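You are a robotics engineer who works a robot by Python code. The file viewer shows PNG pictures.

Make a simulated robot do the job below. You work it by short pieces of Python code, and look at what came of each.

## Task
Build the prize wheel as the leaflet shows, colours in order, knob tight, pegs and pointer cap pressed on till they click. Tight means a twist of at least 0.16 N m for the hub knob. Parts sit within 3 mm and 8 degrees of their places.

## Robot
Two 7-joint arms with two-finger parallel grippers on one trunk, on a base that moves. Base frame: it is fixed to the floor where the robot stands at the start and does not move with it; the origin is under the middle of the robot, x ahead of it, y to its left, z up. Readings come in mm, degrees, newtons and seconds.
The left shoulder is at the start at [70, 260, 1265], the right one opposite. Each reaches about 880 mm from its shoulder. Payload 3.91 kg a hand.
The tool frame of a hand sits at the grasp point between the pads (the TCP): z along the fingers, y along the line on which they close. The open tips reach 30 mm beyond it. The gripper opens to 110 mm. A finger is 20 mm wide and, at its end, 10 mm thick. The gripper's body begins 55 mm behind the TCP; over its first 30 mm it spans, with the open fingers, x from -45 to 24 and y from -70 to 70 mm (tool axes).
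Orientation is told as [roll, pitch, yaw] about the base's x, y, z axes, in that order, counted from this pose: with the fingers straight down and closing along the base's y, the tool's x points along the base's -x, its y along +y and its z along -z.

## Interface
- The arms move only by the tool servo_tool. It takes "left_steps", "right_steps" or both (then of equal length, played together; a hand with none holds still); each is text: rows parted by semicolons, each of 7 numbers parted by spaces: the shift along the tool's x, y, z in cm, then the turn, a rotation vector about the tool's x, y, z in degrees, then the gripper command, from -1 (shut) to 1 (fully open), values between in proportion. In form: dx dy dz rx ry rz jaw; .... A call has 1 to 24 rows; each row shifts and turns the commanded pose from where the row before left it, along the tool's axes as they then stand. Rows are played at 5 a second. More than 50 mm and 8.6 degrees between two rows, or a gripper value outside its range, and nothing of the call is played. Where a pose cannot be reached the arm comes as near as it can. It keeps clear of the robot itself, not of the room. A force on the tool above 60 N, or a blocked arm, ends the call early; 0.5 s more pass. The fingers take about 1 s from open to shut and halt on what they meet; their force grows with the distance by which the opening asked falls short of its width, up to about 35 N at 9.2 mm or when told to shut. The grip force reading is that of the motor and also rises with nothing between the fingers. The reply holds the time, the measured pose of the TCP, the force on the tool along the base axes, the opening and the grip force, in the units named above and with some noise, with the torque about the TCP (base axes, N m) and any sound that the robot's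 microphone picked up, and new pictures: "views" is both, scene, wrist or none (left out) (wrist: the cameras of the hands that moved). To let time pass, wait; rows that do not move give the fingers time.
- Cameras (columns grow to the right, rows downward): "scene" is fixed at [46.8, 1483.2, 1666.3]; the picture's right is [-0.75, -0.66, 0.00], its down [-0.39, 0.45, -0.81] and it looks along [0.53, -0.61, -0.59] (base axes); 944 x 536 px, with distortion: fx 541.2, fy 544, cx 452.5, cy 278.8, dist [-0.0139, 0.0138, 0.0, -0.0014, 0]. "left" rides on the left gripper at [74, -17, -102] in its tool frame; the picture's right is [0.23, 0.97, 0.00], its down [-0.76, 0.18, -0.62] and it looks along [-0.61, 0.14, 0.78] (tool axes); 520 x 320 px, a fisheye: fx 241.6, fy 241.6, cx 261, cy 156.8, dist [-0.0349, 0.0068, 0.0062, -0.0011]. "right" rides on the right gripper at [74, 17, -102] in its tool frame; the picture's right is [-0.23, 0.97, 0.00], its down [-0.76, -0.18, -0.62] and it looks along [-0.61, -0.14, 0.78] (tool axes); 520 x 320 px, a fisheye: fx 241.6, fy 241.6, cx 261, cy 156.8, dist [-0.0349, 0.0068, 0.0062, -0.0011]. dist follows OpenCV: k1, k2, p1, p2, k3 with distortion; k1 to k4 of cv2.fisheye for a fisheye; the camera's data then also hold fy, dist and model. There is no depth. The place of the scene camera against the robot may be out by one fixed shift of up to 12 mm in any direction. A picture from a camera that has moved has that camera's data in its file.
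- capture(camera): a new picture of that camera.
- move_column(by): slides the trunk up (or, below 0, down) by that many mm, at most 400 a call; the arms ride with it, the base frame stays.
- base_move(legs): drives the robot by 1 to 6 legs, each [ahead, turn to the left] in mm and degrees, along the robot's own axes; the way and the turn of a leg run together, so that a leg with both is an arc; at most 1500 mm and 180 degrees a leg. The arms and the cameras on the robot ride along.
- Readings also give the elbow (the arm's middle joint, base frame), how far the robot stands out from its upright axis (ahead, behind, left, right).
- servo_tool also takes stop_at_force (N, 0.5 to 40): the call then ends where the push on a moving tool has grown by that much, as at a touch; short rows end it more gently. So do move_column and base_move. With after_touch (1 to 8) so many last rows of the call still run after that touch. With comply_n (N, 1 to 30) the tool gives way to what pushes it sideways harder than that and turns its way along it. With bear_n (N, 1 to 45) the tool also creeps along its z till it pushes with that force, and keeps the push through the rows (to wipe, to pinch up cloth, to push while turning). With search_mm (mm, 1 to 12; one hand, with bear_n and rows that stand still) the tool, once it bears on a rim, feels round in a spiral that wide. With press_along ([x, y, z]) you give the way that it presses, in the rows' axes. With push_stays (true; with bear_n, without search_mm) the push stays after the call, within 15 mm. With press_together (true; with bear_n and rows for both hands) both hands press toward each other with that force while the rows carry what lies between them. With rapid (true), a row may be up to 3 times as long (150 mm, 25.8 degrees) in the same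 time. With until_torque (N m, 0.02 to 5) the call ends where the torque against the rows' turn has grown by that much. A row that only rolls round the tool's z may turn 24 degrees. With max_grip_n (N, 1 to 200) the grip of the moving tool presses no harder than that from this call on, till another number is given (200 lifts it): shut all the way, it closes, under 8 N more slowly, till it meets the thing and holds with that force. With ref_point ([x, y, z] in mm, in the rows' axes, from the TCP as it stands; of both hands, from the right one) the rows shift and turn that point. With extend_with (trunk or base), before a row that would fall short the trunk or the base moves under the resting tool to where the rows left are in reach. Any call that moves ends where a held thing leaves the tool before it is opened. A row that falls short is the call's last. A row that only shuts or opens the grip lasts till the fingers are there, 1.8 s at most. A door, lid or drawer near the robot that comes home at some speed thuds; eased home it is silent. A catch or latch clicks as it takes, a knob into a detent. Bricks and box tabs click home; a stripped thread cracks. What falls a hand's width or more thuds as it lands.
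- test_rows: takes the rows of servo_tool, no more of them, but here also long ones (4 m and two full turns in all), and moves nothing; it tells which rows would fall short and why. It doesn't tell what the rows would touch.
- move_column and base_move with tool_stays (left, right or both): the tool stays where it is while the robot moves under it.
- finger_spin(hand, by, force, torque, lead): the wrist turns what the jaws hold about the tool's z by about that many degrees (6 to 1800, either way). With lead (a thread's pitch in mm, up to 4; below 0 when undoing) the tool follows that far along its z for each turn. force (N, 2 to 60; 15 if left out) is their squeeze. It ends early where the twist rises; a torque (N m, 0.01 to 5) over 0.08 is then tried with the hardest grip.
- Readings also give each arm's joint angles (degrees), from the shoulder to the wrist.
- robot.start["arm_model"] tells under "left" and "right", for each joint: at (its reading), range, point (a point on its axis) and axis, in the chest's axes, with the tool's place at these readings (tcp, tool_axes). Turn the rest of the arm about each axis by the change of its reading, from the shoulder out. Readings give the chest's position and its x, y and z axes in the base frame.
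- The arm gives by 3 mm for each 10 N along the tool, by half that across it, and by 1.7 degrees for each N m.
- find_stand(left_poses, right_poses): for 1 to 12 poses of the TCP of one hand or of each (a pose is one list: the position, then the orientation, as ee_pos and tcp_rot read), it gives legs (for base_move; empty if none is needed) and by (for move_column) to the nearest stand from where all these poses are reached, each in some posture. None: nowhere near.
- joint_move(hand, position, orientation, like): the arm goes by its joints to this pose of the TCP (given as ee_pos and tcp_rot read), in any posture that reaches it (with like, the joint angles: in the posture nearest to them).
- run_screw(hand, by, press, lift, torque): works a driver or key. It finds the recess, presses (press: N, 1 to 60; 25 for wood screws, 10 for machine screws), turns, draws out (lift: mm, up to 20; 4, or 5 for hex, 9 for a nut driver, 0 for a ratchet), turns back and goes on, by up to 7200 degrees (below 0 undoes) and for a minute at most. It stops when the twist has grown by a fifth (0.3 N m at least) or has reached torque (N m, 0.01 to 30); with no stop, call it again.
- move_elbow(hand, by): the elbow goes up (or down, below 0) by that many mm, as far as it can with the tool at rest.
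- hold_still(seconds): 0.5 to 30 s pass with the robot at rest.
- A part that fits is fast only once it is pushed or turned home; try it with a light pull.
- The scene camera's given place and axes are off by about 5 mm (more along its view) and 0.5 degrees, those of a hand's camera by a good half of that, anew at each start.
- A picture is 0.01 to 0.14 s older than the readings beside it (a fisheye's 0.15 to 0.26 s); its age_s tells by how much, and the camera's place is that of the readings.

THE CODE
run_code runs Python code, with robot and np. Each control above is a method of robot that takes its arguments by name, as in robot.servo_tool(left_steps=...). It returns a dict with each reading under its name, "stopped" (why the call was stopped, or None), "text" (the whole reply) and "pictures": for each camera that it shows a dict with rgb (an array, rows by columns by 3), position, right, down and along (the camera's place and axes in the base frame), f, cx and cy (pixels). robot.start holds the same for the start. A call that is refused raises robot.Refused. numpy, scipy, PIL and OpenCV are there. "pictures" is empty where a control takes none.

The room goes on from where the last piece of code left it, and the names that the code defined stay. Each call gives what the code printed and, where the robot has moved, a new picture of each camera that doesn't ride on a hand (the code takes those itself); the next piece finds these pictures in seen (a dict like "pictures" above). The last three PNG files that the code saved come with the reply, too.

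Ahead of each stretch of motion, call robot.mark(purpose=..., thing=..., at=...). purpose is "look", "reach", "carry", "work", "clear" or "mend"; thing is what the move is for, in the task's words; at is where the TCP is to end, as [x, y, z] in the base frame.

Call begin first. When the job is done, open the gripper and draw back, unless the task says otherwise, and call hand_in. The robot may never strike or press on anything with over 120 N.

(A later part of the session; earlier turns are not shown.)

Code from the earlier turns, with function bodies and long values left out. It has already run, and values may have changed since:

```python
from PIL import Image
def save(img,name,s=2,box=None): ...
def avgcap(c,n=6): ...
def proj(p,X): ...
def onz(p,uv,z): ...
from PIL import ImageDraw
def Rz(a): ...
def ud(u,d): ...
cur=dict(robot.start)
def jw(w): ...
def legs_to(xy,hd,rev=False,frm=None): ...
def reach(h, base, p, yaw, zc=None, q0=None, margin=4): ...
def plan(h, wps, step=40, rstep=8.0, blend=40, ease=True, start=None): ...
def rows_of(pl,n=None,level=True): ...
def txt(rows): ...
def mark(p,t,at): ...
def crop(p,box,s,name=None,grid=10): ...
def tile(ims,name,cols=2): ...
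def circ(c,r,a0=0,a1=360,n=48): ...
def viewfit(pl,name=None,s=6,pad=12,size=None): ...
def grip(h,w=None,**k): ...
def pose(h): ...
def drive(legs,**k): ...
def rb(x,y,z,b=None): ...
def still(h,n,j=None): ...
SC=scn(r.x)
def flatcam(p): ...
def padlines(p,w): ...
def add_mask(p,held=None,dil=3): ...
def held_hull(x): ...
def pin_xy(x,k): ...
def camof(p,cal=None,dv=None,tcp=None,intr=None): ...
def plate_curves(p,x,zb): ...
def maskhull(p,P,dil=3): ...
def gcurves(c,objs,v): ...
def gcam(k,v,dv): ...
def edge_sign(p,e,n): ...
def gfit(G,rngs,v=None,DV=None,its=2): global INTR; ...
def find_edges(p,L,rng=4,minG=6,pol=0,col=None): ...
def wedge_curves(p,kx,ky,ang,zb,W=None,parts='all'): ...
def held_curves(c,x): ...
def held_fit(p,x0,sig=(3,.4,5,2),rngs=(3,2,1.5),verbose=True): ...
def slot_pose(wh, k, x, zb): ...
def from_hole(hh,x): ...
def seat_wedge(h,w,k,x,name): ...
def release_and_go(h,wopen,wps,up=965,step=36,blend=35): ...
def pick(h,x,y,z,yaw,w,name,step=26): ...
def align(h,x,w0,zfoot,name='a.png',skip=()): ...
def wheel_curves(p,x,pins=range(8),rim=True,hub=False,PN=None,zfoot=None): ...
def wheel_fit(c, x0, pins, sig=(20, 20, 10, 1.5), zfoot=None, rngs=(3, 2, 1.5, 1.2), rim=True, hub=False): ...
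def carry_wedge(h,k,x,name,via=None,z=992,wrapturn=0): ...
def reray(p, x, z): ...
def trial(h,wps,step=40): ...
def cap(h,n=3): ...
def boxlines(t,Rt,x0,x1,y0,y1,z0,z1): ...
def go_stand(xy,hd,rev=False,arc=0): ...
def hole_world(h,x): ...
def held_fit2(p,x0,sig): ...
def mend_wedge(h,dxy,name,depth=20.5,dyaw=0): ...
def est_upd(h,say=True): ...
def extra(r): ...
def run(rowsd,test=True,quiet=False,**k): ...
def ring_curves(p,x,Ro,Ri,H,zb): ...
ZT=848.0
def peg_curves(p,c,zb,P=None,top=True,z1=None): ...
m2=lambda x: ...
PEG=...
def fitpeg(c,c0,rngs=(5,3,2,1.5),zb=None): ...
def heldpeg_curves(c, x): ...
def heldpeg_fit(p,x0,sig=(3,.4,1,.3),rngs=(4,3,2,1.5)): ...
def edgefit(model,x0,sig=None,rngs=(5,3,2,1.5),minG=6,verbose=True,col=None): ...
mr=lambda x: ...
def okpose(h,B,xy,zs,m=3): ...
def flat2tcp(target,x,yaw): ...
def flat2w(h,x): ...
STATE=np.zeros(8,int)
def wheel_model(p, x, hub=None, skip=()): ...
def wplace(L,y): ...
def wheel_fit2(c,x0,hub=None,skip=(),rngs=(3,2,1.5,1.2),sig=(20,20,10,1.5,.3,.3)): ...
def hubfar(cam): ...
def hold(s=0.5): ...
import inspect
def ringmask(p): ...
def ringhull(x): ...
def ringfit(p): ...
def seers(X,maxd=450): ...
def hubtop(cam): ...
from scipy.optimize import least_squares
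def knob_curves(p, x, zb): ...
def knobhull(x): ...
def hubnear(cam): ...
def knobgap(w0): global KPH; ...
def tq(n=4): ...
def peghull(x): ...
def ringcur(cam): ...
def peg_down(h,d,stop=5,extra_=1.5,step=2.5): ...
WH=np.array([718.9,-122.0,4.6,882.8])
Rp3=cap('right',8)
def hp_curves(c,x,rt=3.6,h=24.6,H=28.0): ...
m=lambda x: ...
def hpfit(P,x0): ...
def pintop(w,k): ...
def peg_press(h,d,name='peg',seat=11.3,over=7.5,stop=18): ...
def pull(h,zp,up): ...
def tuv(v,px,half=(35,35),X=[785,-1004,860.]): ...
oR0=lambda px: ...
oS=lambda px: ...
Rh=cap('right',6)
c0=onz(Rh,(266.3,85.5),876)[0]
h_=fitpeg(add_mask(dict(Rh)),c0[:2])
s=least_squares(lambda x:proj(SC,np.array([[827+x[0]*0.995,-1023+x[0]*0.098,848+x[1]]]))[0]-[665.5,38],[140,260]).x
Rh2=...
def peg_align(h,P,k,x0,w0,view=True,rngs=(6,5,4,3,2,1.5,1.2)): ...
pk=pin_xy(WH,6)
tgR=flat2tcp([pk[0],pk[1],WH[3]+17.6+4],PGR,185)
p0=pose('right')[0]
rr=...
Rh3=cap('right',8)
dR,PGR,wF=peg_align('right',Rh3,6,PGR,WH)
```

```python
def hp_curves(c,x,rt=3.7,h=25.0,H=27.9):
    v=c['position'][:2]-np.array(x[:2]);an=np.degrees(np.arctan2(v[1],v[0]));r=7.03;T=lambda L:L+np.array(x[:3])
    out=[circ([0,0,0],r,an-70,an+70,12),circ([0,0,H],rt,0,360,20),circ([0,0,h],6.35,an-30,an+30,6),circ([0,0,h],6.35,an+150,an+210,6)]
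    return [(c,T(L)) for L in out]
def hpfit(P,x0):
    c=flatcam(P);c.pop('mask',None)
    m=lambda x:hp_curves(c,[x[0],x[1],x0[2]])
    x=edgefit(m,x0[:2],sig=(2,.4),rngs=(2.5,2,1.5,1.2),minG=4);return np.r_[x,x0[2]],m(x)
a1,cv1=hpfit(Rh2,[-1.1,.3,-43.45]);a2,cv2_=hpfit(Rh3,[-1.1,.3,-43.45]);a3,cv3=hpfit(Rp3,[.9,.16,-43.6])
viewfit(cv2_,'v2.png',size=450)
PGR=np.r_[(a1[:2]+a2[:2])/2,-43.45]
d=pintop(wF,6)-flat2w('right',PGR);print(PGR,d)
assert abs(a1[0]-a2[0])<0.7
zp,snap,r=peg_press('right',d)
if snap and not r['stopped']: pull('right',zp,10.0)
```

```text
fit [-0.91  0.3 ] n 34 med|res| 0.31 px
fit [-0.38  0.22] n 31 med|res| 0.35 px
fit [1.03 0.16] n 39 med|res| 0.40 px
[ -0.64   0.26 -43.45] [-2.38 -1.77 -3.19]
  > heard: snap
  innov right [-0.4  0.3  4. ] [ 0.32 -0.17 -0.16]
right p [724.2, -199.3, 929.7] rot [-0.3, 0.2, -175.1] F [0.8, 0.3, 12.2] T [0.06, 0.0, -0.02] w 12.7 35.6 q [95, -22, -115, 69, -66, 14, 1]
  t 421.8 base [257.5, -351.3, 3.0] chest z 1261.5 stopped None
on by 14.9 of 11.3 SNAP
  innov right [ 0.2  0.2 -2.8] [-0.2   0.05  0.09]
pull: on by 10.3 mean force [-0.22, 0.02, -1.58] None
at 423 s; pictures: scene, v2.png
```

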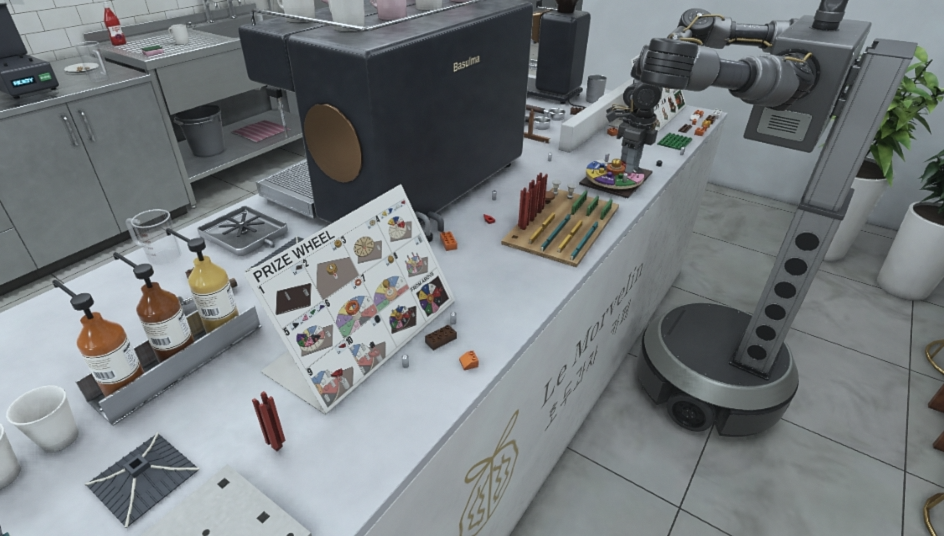

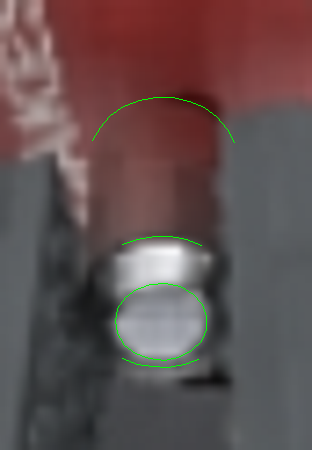

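```python
STATE[6]=1
WH=np.array([716.8,-122.7,5.4,883.0])
B=cur['robot x, y, heading']
for nm,p in [('G',[635,-499,892]),('G',[635,-499,990]),('p5',[*pin_xy(WH,5),930]),('p5',[*pin_xy(WH,5),990]),('p0',[*pin_xy(WH,0),930]),('p4',[*pin_xy(WH,4),930])]:
    print(nm,reach('right',B,p,185,margin=1))
trial('right',[([724,-199,990],185),([635,-499,990],185),([635,-499,892],185),([635,-499,990],185),([*pin_xy(WH,5),990],185),([*pin_xy(WH,5),925],185)],step=48)
B2=[257.5,-351.3,-14]
for nm,p in [('G',[635,-499,892]),('G',[635,-499,990]),('E',[*PEG['E'],892]),('E',[*PEG['E'],990])]+[('p%d'%k,[*pin_xy(WH,k),930]) for k in (0,1,2,4,5)]:
    print(nm,reach('left',B2,p,185,margin=2))
```

```text
G (True, 313, [369.0, -167.0, -368.0], 'j7=11', [91, 21, -117, 128, -67, -16, 193])
G (True, 313, [369.0, -167.0, -270.0], 'j7=18', [104, 23, -111, 136, -70, -2, 201])
p5 (False, 536, [419.0, 148.0, -330.0], 'j7=1', [85, -22, -97, 71, -83, -3, 183])
p5 (False, 536, [419.0, 148.0, -270.0], 'j7=5', [94, -22, -96, 75, -83, 6, 188])
p0 (False, 668, [548.0, 207.0, -330.0], 'j7=-8', [100, -22, -111, 48, -72, 24, 173])
p4 (False, 563, [394.0, 201.0, -330.0], 'j7=2', [79, -22, -90, 74, -83, -11, 184])
19 every row is in reach
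G (True, 456, [402.0, -52.0, -368.0], 'j7=33', [88, -10, -110, 95, -71, -3, -165])
G (True, 456, [402.0, -52.0, -270.0], 'j7=39', [100, -9, -103, 102, -74, 7, -160])
E (True, 588, [645.0, 386.0, -368.0], 'j7=-45', [88, 27, -117, 49, -67, 17, -244])
E (True, 588, [645.0, 386.0, -270.0], 'j7=-43', [99, 29, -117, 56, -75, 19, -243])
p0 (True, 405, [463.0, 359.0, -330.0], 'j7=-12', [93, 52, -108, 111, -74, -4, -211])
p1 (True, 381, [424.0, 402.0, -330.0], 'j7=-16', [92, 61, -108, 116, -75, -6, -215])
p2 (True, 329, [365.0, 406.0, -330.0], 'j7=-10', [92, 67, -109, 128, -76, -10, -210])
p4 (False, 252, [318.0, 307.0, -330.0], 'j7=16', [111, 40, -145, 142, -50, -19, -183])
p5 (True, 287, [357.0, 263.0, -330.0], 'j7=23', [89, 42, -107, 137, -78, -13, -176])
at 423 s; pictures: scene
```

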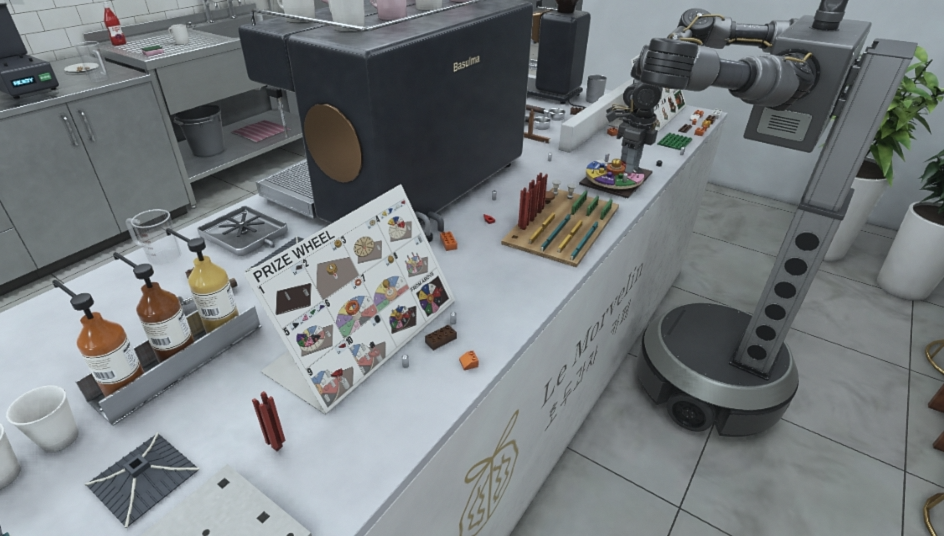

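```python
Sn=avgcap('scene',8)
im=crop(Sn,(490,70,620,190),9,grid=10);d_=ImageDraw.Draw(im)
def P_(X): u=proj(SC,np.array([X],float))[0];return ((u[0]-490+.5)*9,(u[1]-70+.5)*9)
for x in (950,1000,1050,1100,1150,1200):
    d_.line([P_([x,y,848]) for y in range(-400,100,25)],fill=(255,255,0));d_.text(P_([x,-150,848]),'x%d'%x,fill=(255,0,255))
for y in (-300,-200,-100,0):
    d_.line([P_([x,y,848]) for x in range(900,1250,25)],fill=(255,255,0));d_.text(P_([910,y,848]),'y%d'%y,fill=(255,0,255))
im.save('v.png')
```

```text
at 423 s; pictures: v.png
```

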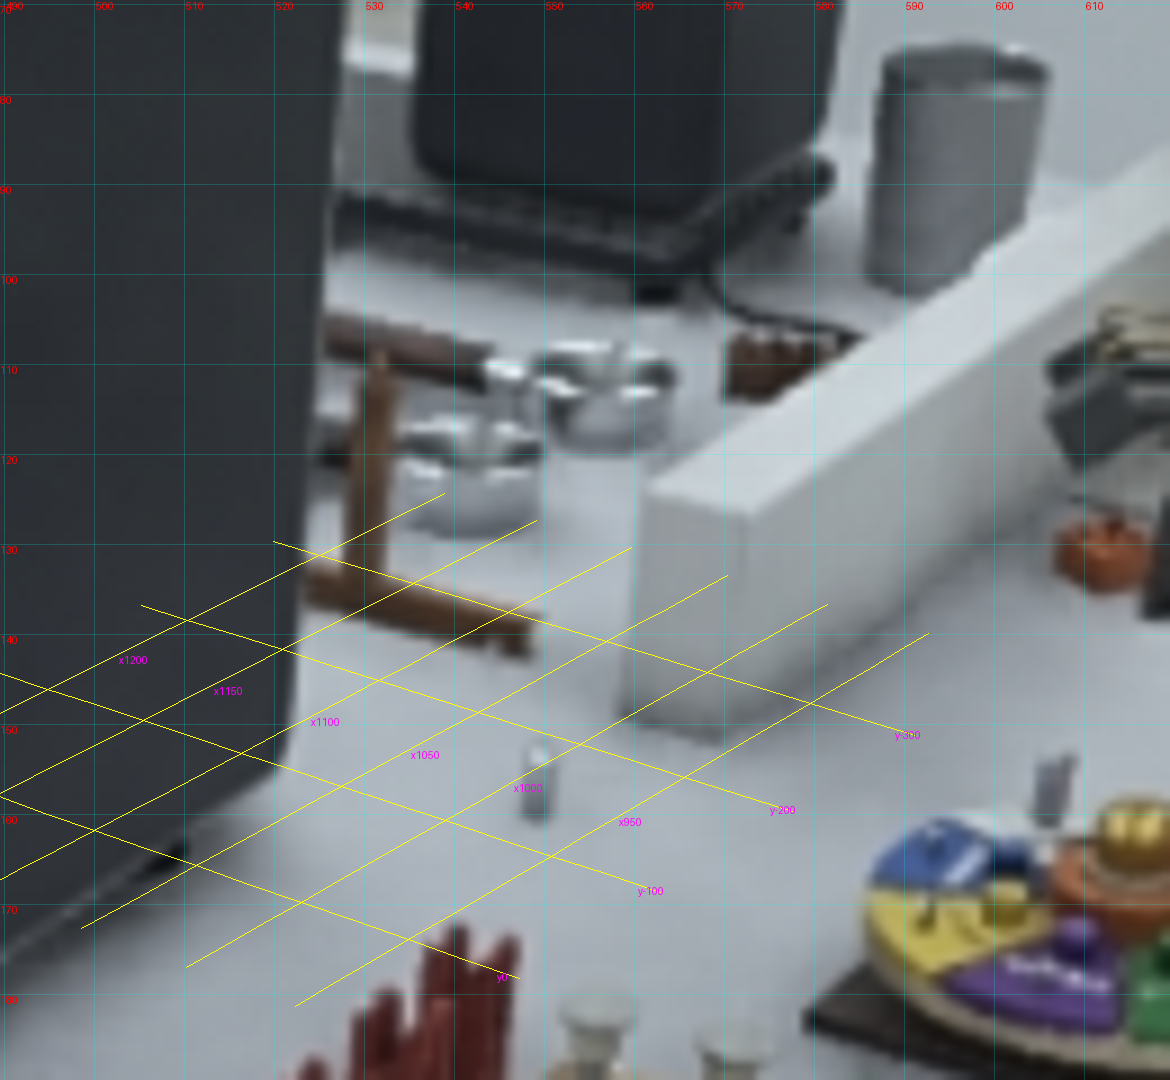

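```python
mark('clear','peg',rb(380,-330,1060))
grip('right',19,quiet=True)
p0=pose('right')[0]
rr=rows_of(plan('right',[([p0[0],p0[1],985],185,jw(19)),([p0[0]-10,p0[1]-60,1020],185,jw(26)),(rb(380,-330,1060),183,jw(30))],step=42,blend=25))
r=run({'right':rr},quiet=True)
G=PEG['G']+[-2,-1]
mark('reach','peg',[G[0],G[1],937])
drive([[0,-17]])
rows=rows_of(plan('left',[([G[0]+5,G[1]+35,1005],152,jw(28)),([G[0],G[1],937],150,jw(28))],step=42,blend=45));print(len(rows))
r=run({'left':rows+still('left',1,jw(28))})
hold()
Lg=cap('left',8);save(Lg['rgb'],'v.png',s=2)
g=fitpeg(add_mask(dict(Lg)),G,rngs=(7,5,3,2,1.5));viewfit(peg_curves(Lg,g,ZT),'v2.png',size=450)
```

```text
innov right [-0.   0.6  0.4] [-0.15  0.04  0.07]
  innov right [-0.8 -0.1  0.9] [-0.19 -0.21 -0.3 ]
  innov left [-4.9 -0.7  0.9] [ 0.08  0.05 -0.09]
  innov right [-6.2 -1.9 -0.1] [-0.16 -0.1  -0.3 ]
left p [696.3, -70.3, 1020.6] rot [-0.2, 0.0, 164.9] F [-1.4, -0.8, 0.0] T [0.01, -0.03, 0.0] w 29.5 0.0 q [118, 61, -121, 138, -76, 4, -17]
right p [546.4, -761.6, 1060.3] rot [0.2, 0.2, 166.0] F [0.8, -0.8, -0.2] T [0.0, 0.03, -0.02] w 30.0 0.1 q [123, 53, -120, 139, -74, 11, -7]
  t 428.7 base [261.2, -349.6, -13.5] chest z 1259.4 stopped None
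13
  innov left [-1.   0.1 -1.9] [ 0.17 -0.1   0.2 ]
left p [632.1, -499.8, 935.1] rot [-0.2, 0.0, 150.2] F [0.1, 0.8, -0.3] T [0.0, 0.0, 0.0] w 28.9 0.0 q [99, -12, -113, 100, -64, 4, 5]
  t 431.8 base [261.1, -349.6, -13.5] chest z 1259.4 stopped None
fit [ 633.35 -498.94] n 66 med|res| 0.27 px
at 432 s; pictures: scene, v.png, v2.png
```

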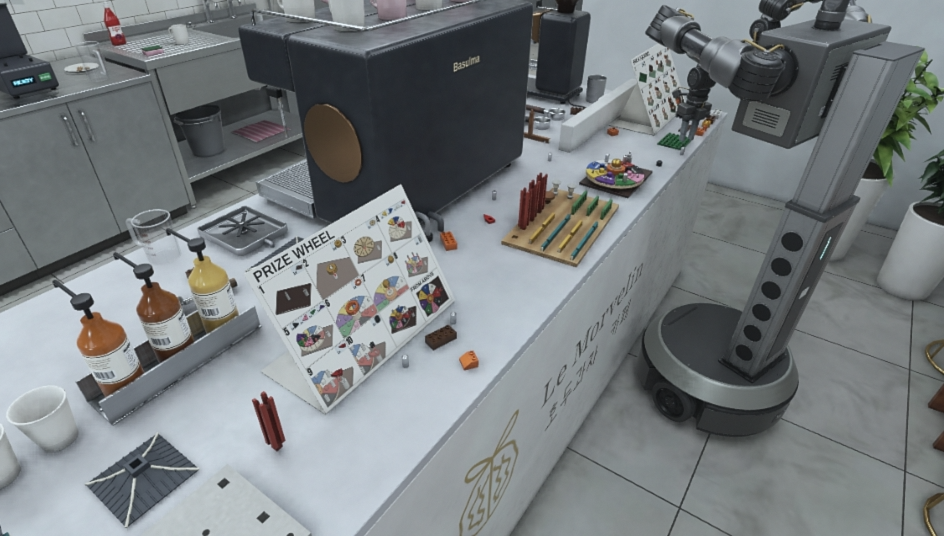

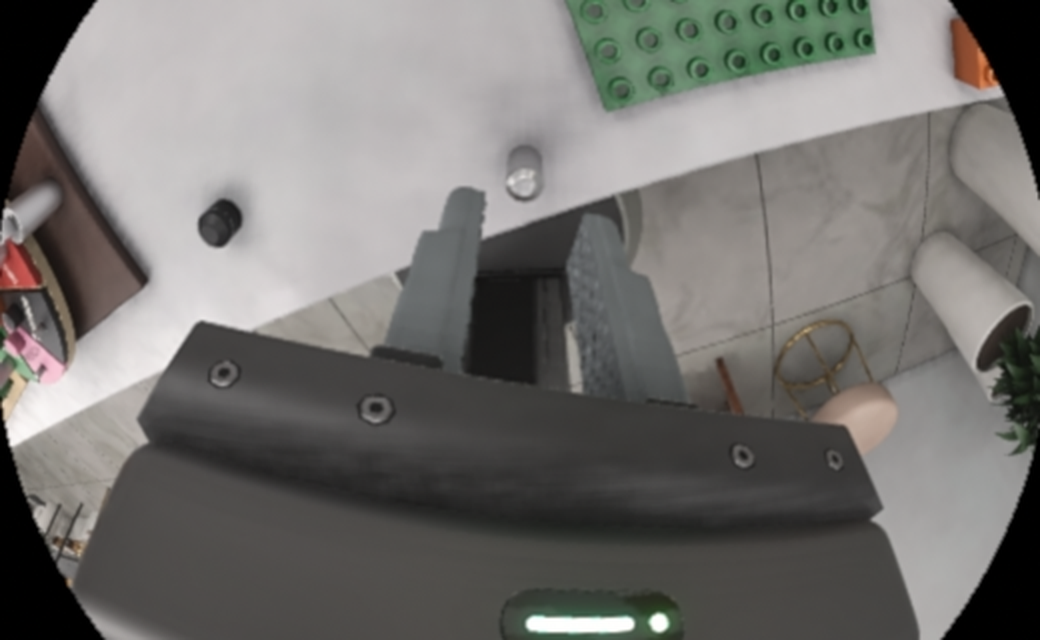

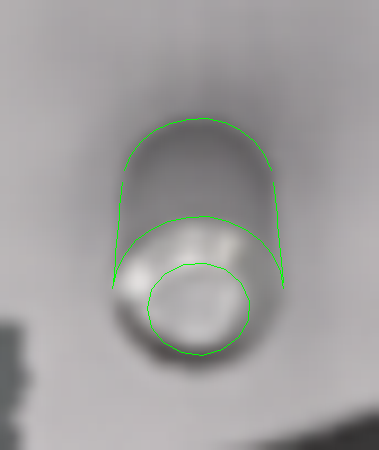

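```python
ok=pick('left',g[0],g[1],892.5,150,26,'peg',step=20)
hold()
Lg2=cap('left',8)
zb=848-(pose('left')[0][2]+cur['left_ee_pos'][2])/2
PGL,cv=hpfit(Lg2,[0,-0.2,zb]);viewfit(cv,'v3.png',size=450);print(PGL, 'from the standing fit',Rz(-150-180)@np.r_[g[:2]-pose('left')[0][:2],0])
assert ok and 11.5<cur['left_grip_width']<14
pk=pin_xy(WH,0);tgL=flat2tcp([pk[0],pk[1],WH[3]+17.6+4],PGL,118);print(tgL)
p0=pose('left')[0]
rr=rows_of(plan('left',[([p0[0],p0[1],945],150,None),([p0[0]+20,p0[1]+45,1000],147,None),([tgL[0]-4,tgL[1]-10,1000],119,None),(tgL,118,None)],step=40,blend=32))
print(len(rr))
mark('carry','peg',tgL)
r=run({'left':rr+still('left',1)})
hold()
Lg3=cap('left',8)
dL,xL,wG=peg_align('left',Lg3,0,PGL,WH)
```

```text
innov left [ 0.2 -0.6 -1.3] [ 0.17 -0.1   0.2 ]
  before closing F [-0.7, 0.1, -1.3] p [633.6, -499.5, 891.2]
  innov left [-0.2 -0.5 -0.4] [ 0.04 -0.02 -0.25]
left p [633.2, -499.6, 891.7] rot [-0.1, 0.0, 149.8] F [-0.2, 0.3, -0.7] T [-0.02, 0.01, 0.02] w 12.8 34.9 q [94, -13, -117, 96, -62, 1, 2]
  t 434.3 base [261.2, -349.6, -13.5] chest z 1259.4 stopped None
fit [-0.18 -0.16] n 39 med|res| 0.41 px
[ -0.18  -0.16 -43.83] from the standing fit [-0.18  0.28  0.  ]
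[ 793.68 -115.54  948.43]
15
  innov left [ 0.1 -1.4  0.2] [-0.   0.  -0.1]
left p [793.8, -116.9, 948.6] rot [0.0, 0.0, 117.9] F [-0.3, -1.0, -0.3] T [0.01, -0.01, -0.03] w 12.7 35.0 q [105, 48, -125, 113, -64, 0, -76]
  t 438.3 base [261.2, -349.6, -13.5] chest z 1263.4 stopped None
fit [ 0.11 -0.25] n 39 med|res| 0.37 px
fit [ 717.76 -121.69    4.36  883.19   -0.02   -0.09] n 119 med|res| 0.22 px
pin top [ 794.51 -115.82  900.91] peg underside [ 793.56 -116.35  904.67] diff [ 0.95  0.52 -3.76]
at 439 s; pictures: scene, v3.png, v.png, v2.png
```

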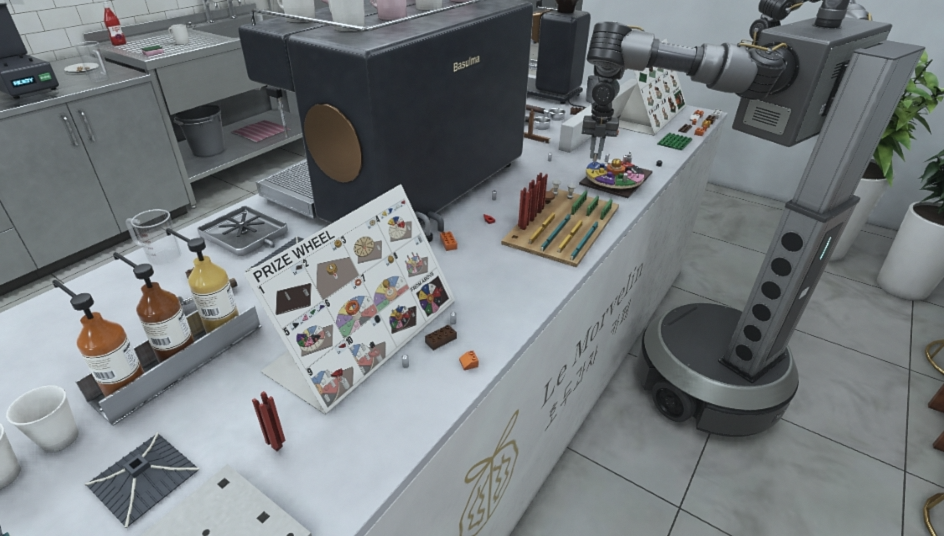

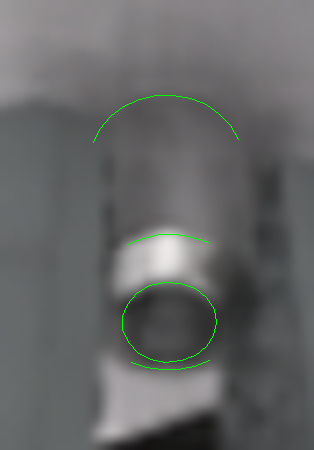

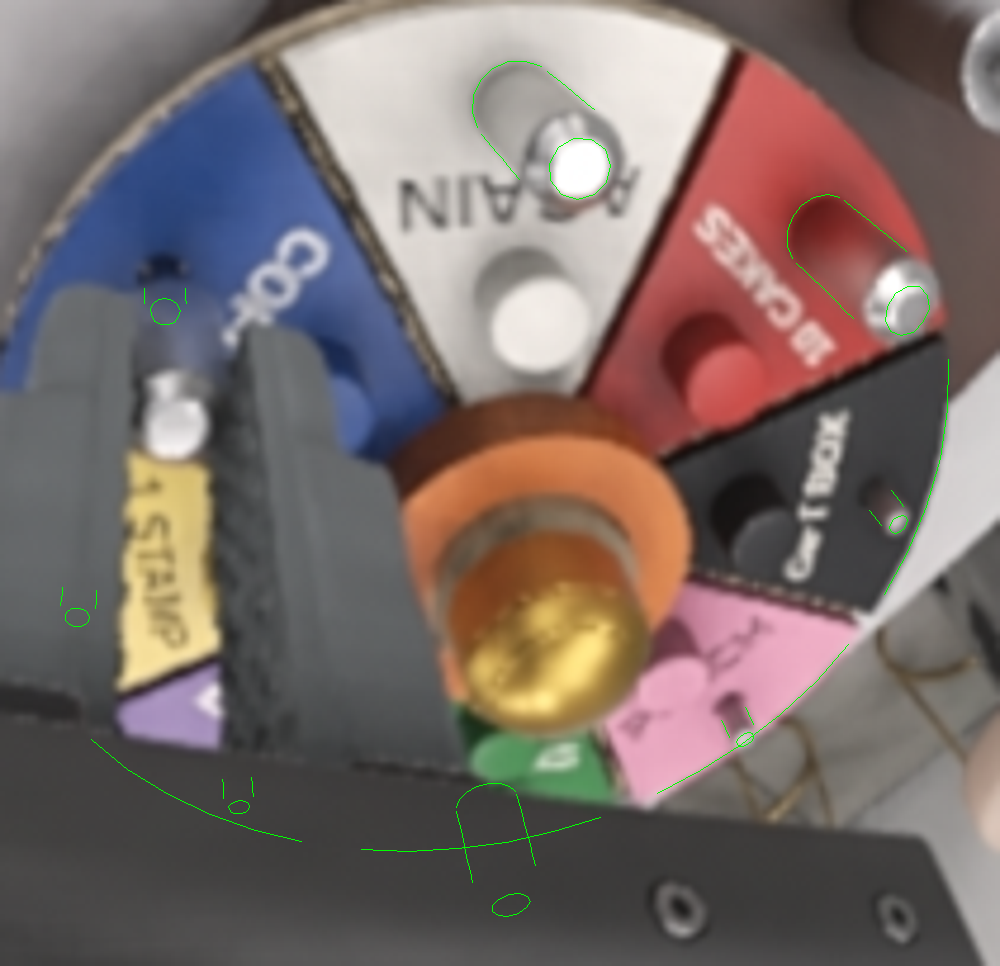

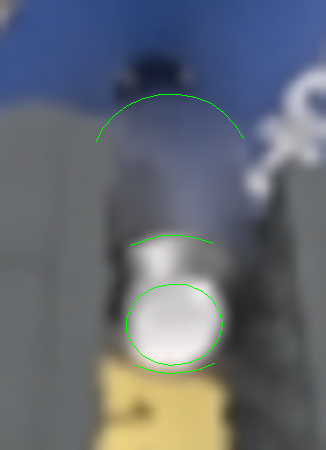

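```python
PGL=np.r_[(PGL[:2]+xL[:2])/2,PGL[2]]
d=pintop(wG,0)-flat2w('left',PGL);print(d)
zp,snap,r=peg_press('left',d)
assert snap and not r['stopped']
pull('left',zp,10.0)
assert cur['left_mean force'][2]<-0.9
STATE[0]=1;WH=wG[:4].copy()
E=PEG['E']+[-1,0]
mark('clear','peg',[794,-116,985])
grip('left',19,quiet=True)
p0=pose('left')[0]
rows=rows_of(plan('left',[([p0[0],p0[1],970],118,jw(19)),([p0[0]+35,p0[1]-3,995],121,jw(26)),([E[0]-15,E[1],990],134,jw(28)),([E[0],E[1],940],135,jw(28))],step=32,blend=25));print(len(rows))
mark('reach','peg',[E[0],E[1],940])
r=run({'left':rows+still('left',1,jw(28))},quiet=False)
hold()
Le=cap('left',8);save(Le['rgb'],'v.png',s=2)
e=fitpeg(add_mask(dict(Le)),E,rngs=(7,5,3,2,1.5));viewfit(peg_curves(Le,e,ZT),'v2.png',size=450)
```

```text
[ 0.97  0.37 -3.76]
  > heard: snap
  innov left [ 0.2 -1.4  4.2] [ 0.    0.   -0.06]
left p [794.9, -117.2, 930.1] rot [0.0, 0.0, 117.9] F [-2.2, 1.5, 12.0] T [0.01, 0.14, -0.01] w 12.7 35.1 q [99, 48, -121, 111, -65, -2, -78]
  t 442.0 base [261.1, -349.6, -13.5] chest z 1266.9 stopped None
on by 14.6 of 11.3 SNAP
  innov left [ 1.2 -0.2 -1.4] [ 0.04  0.14 -0.05]
pull: on by 9.1 mean force [-2.55, -0.42, -1.9] None
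  innov left [-0.1  0.8  0.4] [-0.06  0.06 -0.04]
9
  innov left [1.5 0.4 1.4] [-0.14  0.28  0.  ]
left p [976.8, -132.3, 941.4] rot [0.3, -0.1, 135.0] F [0.2, 0.0, 1.0] T [-0.01, 0.0, 0.03] w 27.5 0.0 q [96, 27, -124, 56, -66, 22, -90]
  t 446.7 base [261.1, -349.6, -13.5] chest z 1263.2 stopped None
fit [ 973.93 -132.44] n 64 med|res| 0.17 px
at 447 s; pictures: scene, v.png, v2.png
```

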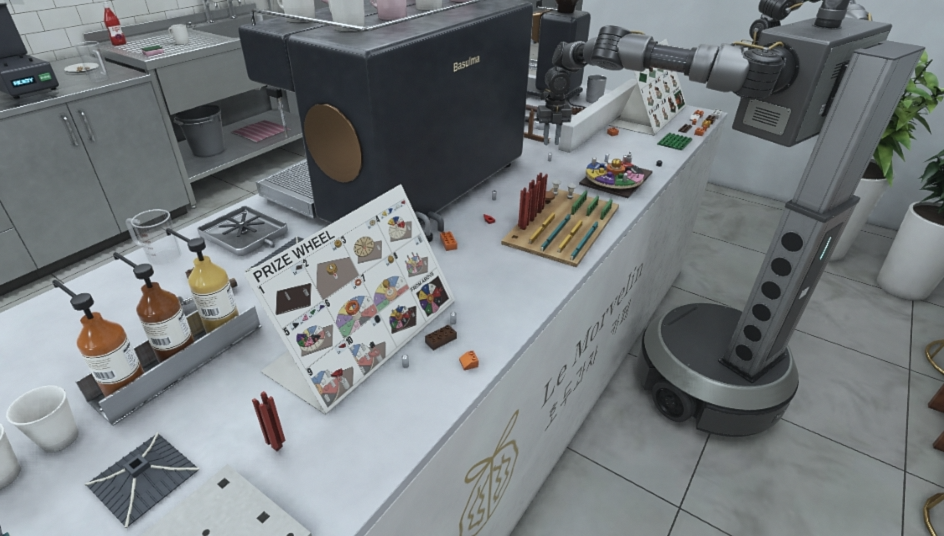

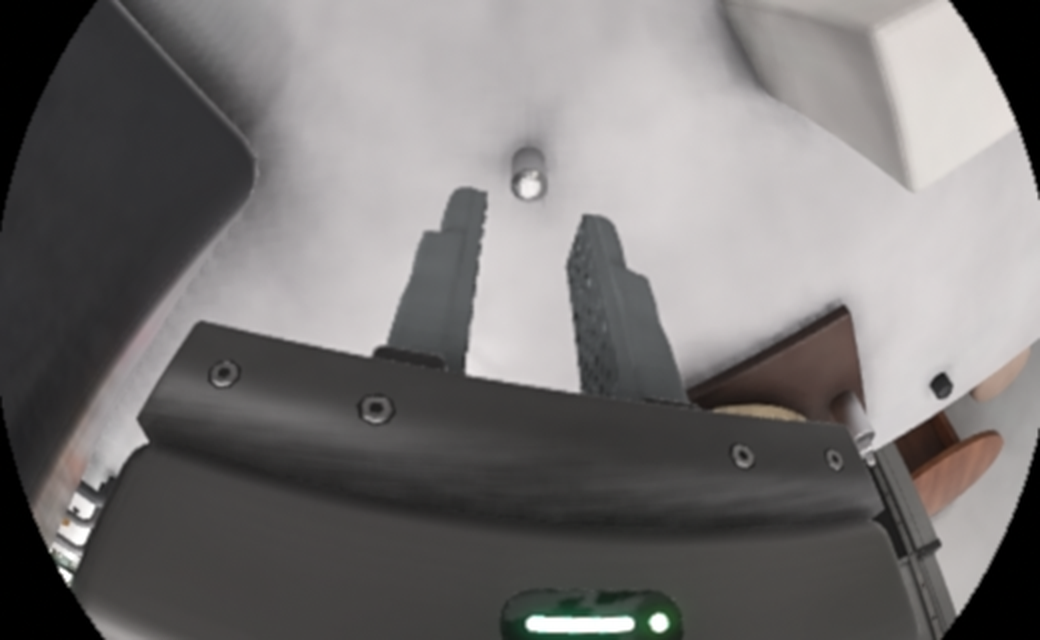

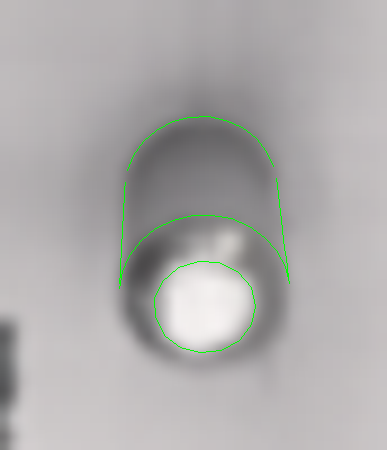

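```python
def pick_peg(h,xy,yaw):
    ok=pick(h,xy[0],xy[1],892.5,yaw,26,'peg',step=20)
    hold()
    P=cap(h,8)
    zb=848-(pose(h)[0][2]+cur[h+'_ee_pos'][2])/2
    x0=Rz(-yaw-180)@np.r_[np.array(xy[:2])-pose(h)[0][:2],0]
    x,cv=hpfit(P,[x0[0],-0.2 if h=='left' else 0.2,zb]);viewfit(cv,'v3.png',size=450);print(x,'from the standing fit',x0)
    assert ok and 11.5<cur[h+'_grip_width']<14
    return x
PGL=pick_peg('left',e,135)
pk=pin_xy(WH,1);tgL=flat2tcp([pk[0],pk[1],WH[3]+17.6+4],PGL,150);print(tgL)
p0=pose('left')[0]
rr=rows_of(plan('left',[([p0[0],p0[1],945],135,None),([p0[0]-45,p0[1]+12,995],137,None),([tgL[0]+10,tgL[1]-3,995],149,None),(tgL,150,None)],step=34,blend=30))
print(len(rr))
mark('carry','peg',tgL)
r=run({'left':rr+still('left',1)})
hold()
Le3=cap('left',8)
dL,xL,wG=peg_align('left',Le3,1,PGL,WH)
```

```text
innov left [2.  1.  0.1] [-0.14 -0.14  0.1 ]
  before closing F [-0.1, 1.1, 0.1] p [975.9, -131.4, 892.6]
  innov left [ 1.8  0.8 -0.3] [-0.12 -0.12  0.08]
left p [976.1, -131.5, 892.2] rot [0.0, 0.2, 135.1] F [0.4, -0.4, 0.0] T [-0.01, -0.02, 0.01] w 12.5 35.1 q [90, 26, -124, 53, -62, 20, -90]
  t 449.5 base [261.2, -349.6, -13.5] chest z 1263.2 stopped None
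fit [-0.22 -0.21] n 34 med|res| 0.37 px
[ -0.22  -0.21 -44.33] from the standing fit [-0.25 -0.69  0.  ]
[768.21 -63.18 949.12]
11
  innov left [-1.  -0.4 -0.7] [ 0.09 -0.05 -0.3 ]
left p [767.2, -63.6, 948.4] rot [-0.1, 0.0, 149.7] F [-0.4, -0.2, -0.3] T [-0.03, -0.02, 0.03] w 12.5 34.6 q [104, 58, -122, 118, -68, -3, -49]
  t 452.7 base [261.2, -349.6, -13.5] chest z 1264.4 stopped None
fit [-0.18  0.04] n 40 med|res| 0.39 px
fit [ 719.56 -122.42    4.68  883.34   -0.17    0.06] n 171 med|res| 0.23 px
pin top [769.4  -63.66 900.71] peg underside [767.87 -63.14 904.64] diff [ 1.53 -0.52 -3.92]
at 453 s; pictures: scene, v3.png, v.png, v2.png
```

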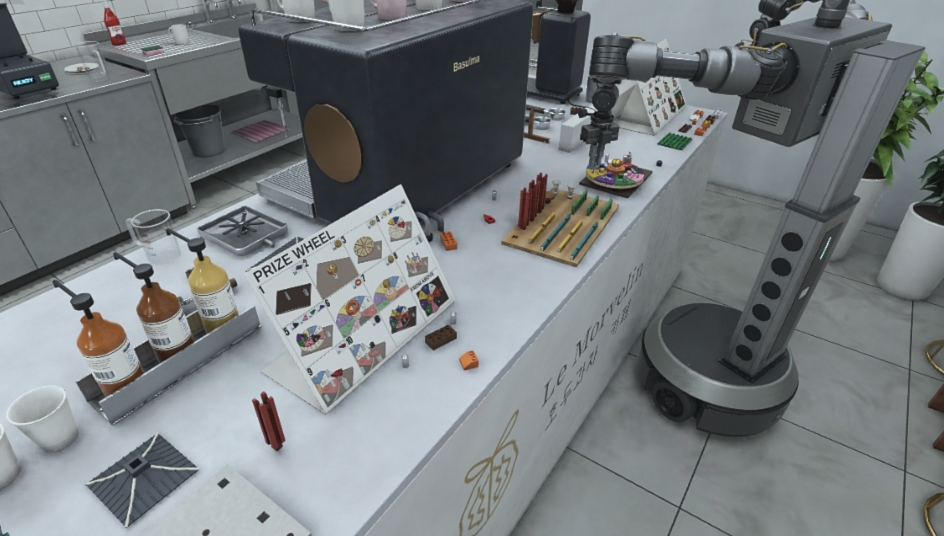

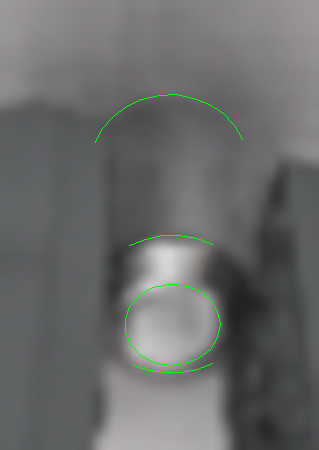

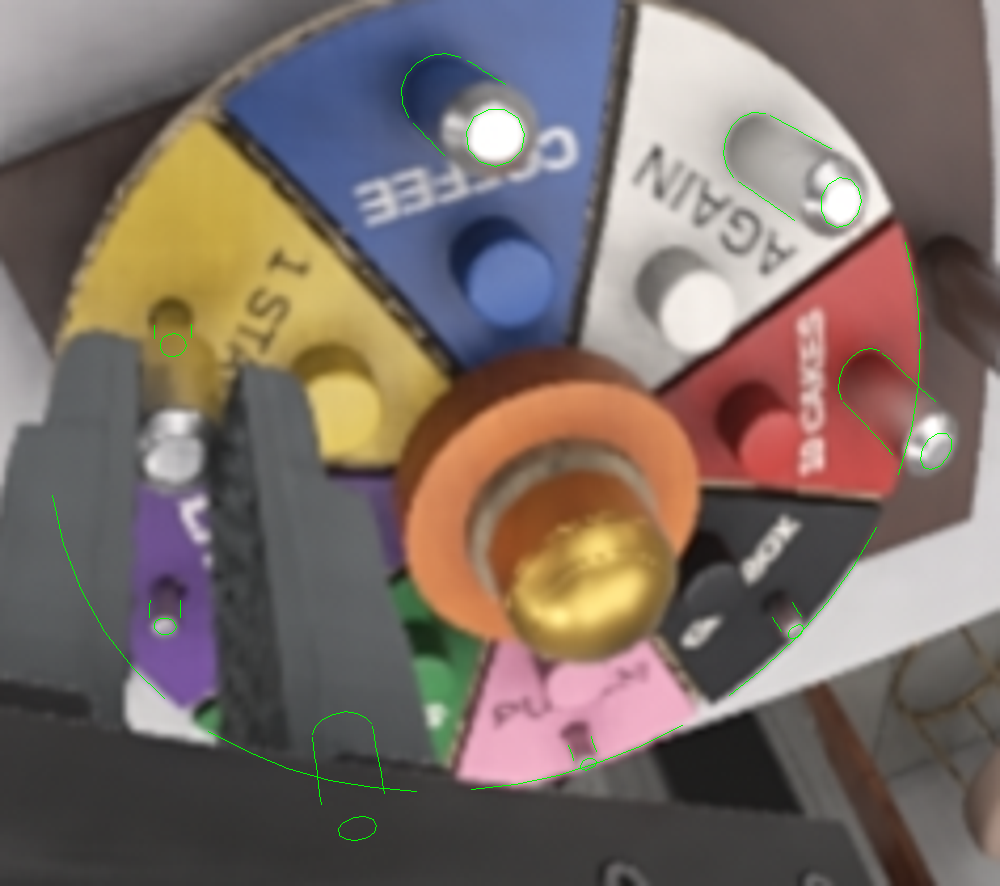

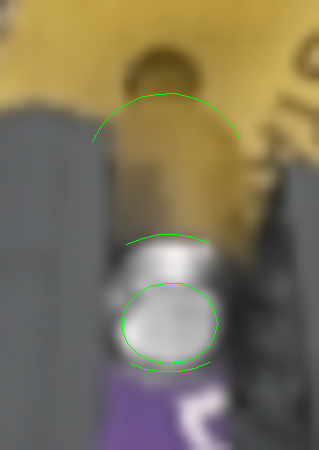

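```python
PGL=np.array([-0.4,-0.15,PGL[2]])
d=pintop(wG,1)-flat2w('left',PGL);print(d)
zp,snap,r=peg_press('left',d)
assert snap and not r['stopped']
pull('left',zp,10.0)
assert cur['left_mean force'][2]<-0.9
STATE[1]=1;WH=wG[:4].copy()
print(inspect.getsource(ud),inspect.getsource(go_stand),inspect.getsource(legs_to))
for u0 in (680,720,760):
    xy=ud(u0,-345);B=[xy[0],xy[1],5.6];print(u0,xy)
    for z in (892,1000):
        print('  L B',reach('left',B,[*PEG['B'],z],185));print('  R C',reach('right',B,[*PEG['C'],z],185))
```

```text
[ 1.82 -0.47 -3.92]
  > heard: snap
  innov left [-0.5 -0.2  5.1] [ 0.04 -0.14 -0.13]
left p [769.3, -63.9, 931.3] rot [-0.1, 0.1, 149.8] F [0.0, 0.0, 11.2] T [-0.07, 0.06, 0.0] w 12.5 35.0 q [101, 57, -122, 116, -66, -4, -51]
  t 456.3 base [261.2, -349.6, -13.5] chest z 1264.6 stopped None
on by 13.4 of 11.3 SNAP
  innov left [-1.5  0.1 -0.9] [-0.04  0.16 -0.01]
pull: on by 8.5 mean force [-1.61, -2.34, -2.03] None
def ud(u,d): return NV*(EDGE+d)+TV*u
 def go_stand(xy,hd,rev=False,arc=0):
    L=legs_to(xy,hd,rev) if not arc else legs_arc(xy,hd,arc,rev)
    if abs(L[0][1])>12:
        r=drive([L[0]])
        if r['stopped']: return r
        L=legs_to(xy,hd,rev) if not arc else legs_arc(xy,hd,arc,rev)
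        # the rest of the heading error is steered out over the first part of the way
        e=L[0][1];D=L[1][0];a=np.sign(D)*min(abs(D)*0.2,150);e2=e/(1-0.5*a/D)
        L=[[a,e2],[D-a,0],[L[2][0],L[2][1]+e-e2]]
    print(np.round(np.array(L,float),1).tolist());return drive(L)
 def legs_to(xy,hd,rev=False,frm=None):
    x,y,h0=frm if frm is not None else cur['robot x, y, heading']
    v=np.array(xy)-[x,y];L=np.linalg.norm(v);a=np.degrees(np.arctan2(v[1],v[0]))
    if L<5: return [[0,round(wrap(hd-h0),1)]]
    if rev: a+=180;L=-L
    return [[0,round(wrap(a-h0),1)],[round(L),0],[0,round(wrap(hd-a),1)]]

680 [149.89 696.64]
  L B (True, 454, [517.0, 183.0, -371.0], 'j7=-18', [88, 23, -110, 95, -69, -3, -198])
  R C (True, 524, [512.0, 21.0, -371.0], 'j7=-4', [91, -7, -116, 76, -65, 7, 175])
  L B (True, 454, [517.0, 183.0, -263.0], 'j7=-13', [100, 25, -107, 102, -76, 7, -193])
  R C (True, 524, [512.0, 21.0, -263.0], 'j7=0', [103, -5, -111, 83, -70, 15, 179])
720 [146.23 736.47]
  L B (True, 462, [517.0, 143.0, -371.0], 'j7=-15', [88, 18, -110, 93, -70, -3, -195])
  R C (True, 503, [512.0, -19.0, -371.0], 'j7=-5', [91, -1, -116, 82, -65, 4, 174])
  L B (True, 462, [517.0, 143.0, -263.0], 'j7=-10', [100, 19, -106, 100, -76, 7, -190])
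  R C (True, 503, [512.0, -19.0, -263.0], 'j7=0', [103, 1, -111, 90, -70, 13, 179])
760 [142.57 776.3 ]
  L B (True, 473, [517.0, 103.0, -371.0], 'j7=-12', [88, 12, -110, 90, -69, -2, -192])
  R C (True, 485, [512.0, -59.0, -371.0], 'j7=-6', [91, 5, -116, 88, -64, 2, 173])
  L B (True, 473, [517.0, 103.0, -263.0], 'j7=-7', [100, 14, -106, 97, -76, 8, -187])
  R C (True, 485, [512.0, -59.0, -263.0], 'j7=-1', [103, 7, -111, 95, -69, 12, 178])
at 457 s; pictures: scene
```

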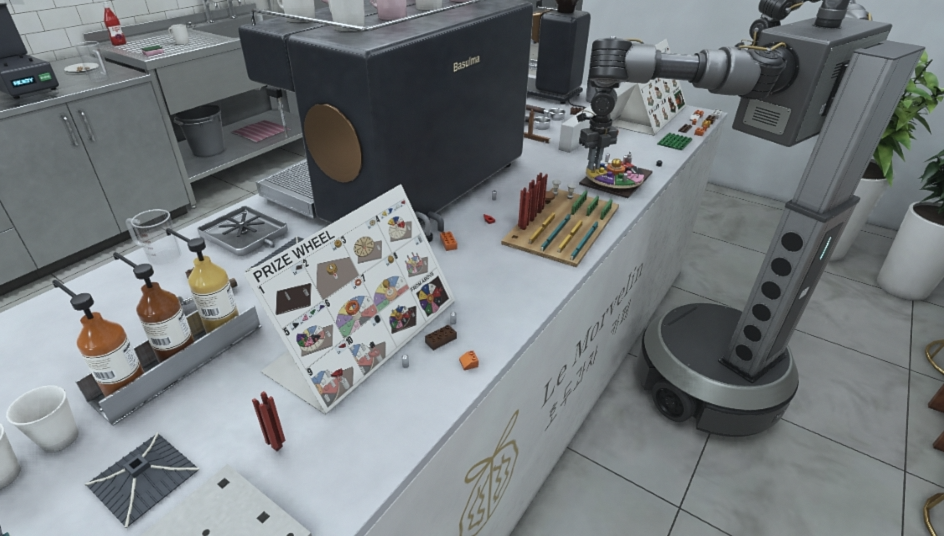

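```python
mark('clear','peg',rb(390,250,1060))
grip('left',19,quiet=True)
p0=pose('left')[0]
rows=rows_of(plan('left',[([p0[0],p0[1],985],150,jw(19)),(rb(390,250,1060),200,jw(28))],step=34,blend=25));print(len(rows))
r=run({'left':rows},quiet=True)
xy=ud(750,-345)
mark('reach','pegs',[*PEG['B'],940])
r=go_stand(xy,5.6,rev=True)
print(r['stopped'])
```

```text
innov left [-0.3  1.5  0.8] [-0.04  0.14 -0.01]
9
  innov left [0.3 0.8 1.9] [0.09 0.03 0.  ]
  innov left [-2.3  0.5  0.6] [ 0.05 -0.06 -0.2 ]
  innov right [-3.9  2.  -0.2] [-0.04  0.12 -0.06]
left p [553.7, -709.4, 1060.9] rot [-0.1, 0.0, 129.9] F [0.5, 0.2, 0.1] T [-0.03, 0.02, -0.02] w 27.4 0.0 q [116, 39, -113, 137, -72, 10, 39]
right p [-29.6, -758.8, 1060.5] rot [0.3, 0.2, 96.1] F [0.5, 0.3, -0.2] T [0.02, 0.03, -0.01] w 30.0 0.1 q [122, 53, -120, 139, -74, 10, -7]
  t 464.2 base [262.7, -351.1, -83.4] chest z 1265.1 stopped None
[[-150.0, -0.5], [-974.0, 0.0], [0.0, 89.5]]
  innov left [0.9 0.2 0.9] [0.04 0.03 0.07]
  innov right [ 3.3 -0.3  1. ] [0.01 0.08 0.26]
left p [507.2, 1060.5, 1061.7] rot [-0.1, 0.0, -141.8] F [0.4, -0.5, -0.6] T [0.01, -0.02, -0.02] w 27.4 0.1 q [116, 39, -112, 137, -72, 10, 39]
right p [540.0, 475.8, 1061.5] rot [0.2, 0.1, -175.5] F [-0.4, -0.3, -0.3] T [0.01, -0.04, 0.0] w 30.0 0.2 q [122, 53, -120, 139, -74, 10, -8]
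  t 474.3 base [138.4, 780.8, 4.7] chest z 1265.7 stopped None
None
at 474 s; pictures: scene
```

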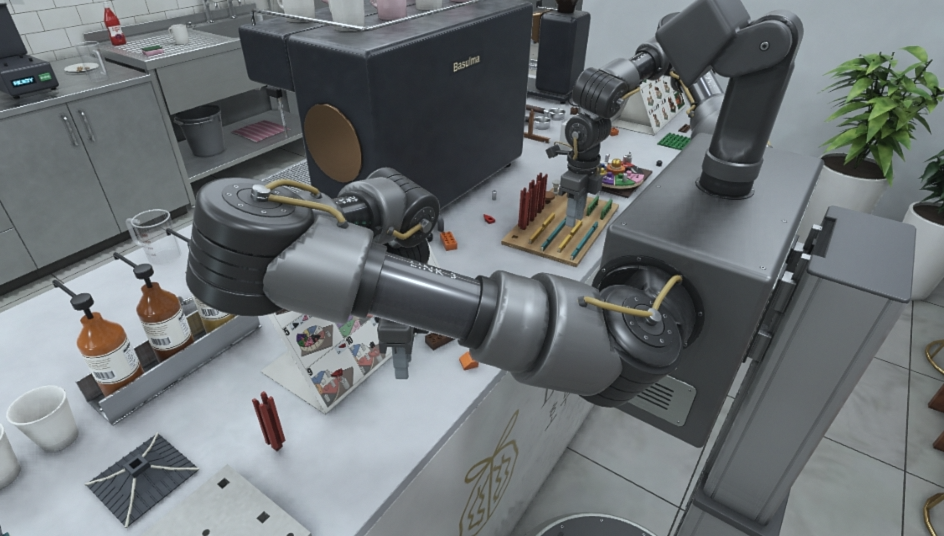

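```python
Bp,Cp=PEG['B'],PEG['C']
lr=rows_of(plan('left',[([Bp[0]-12,Bp[1]+12,1005],272,jw(28)),([Bp[0],Bp[1],942],276.7,jw(28))],step=30,blend=40))
rr=rows_of(plan('right',[([Cp[0]-12,Cp[1]-25,1005],102,jw(28)),([Cp[0],Cp[1],942],96.7,jw(28))],step=36,blend=40))
n=max(len(lr),len(rr));print(len(lr),len(rr))
lr+=still('left',n-len(lr)+1,jw(28));rr+=still('right',n-len(rr)+1,jw(28))
dn=[np.r_[0,0,2.5,0,0,0,jw(26)]]*2
t=robot.test_rows(left_steps=txt(lr+dn),right_steps=txt(rr+dn));print(t['text'])
if 'every row is in reach' in t['text']:
    mark('reach','pegs',[*Bp,942])
    r=run({'left':lr,'right':rr})
    hold()
    Lb=cap('left',8);Rc=cap('right',8)
    tile([Image.fromarray(Lb['rgb']).resize((936,576),Image.BICUBIC),Image.fromarray(Rc['rgb']).resize((936,576),Image.BICUBIC)],'v.png',1)
```

```text
10 13
every row is in reach
  innov left [-0.5 -0.5  0.4] [ 0.19  0.12 -0.3 ]
  innov right [ 1.6  0.5 -1.2] [-0.1  -0.01 -0.1 ]
left p [646.1, 928.6, 942.4] rot [-0.1, 0.2, -83.6] F [1.0, -0.3, 0.0] T [-0.01, -0.01, 0.0] w 27.4 0.0 q [97, 12, -114, 95, -67, 5, 84]
right p [659.2, 767.5, 940.8] rot [0.0, 0.1, 96.6] F [-0.3, 0.5, 0.4] T [-0.02, -0.01, -0.01] w 28.8 0.2 q [97, 4, -115, 89, -66, 7, 83]
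  t 477.4 base [138.4, 780.8, 4.7] chest z 1265.8 stopped None
at 478 s; pictures: scene, v.png
```

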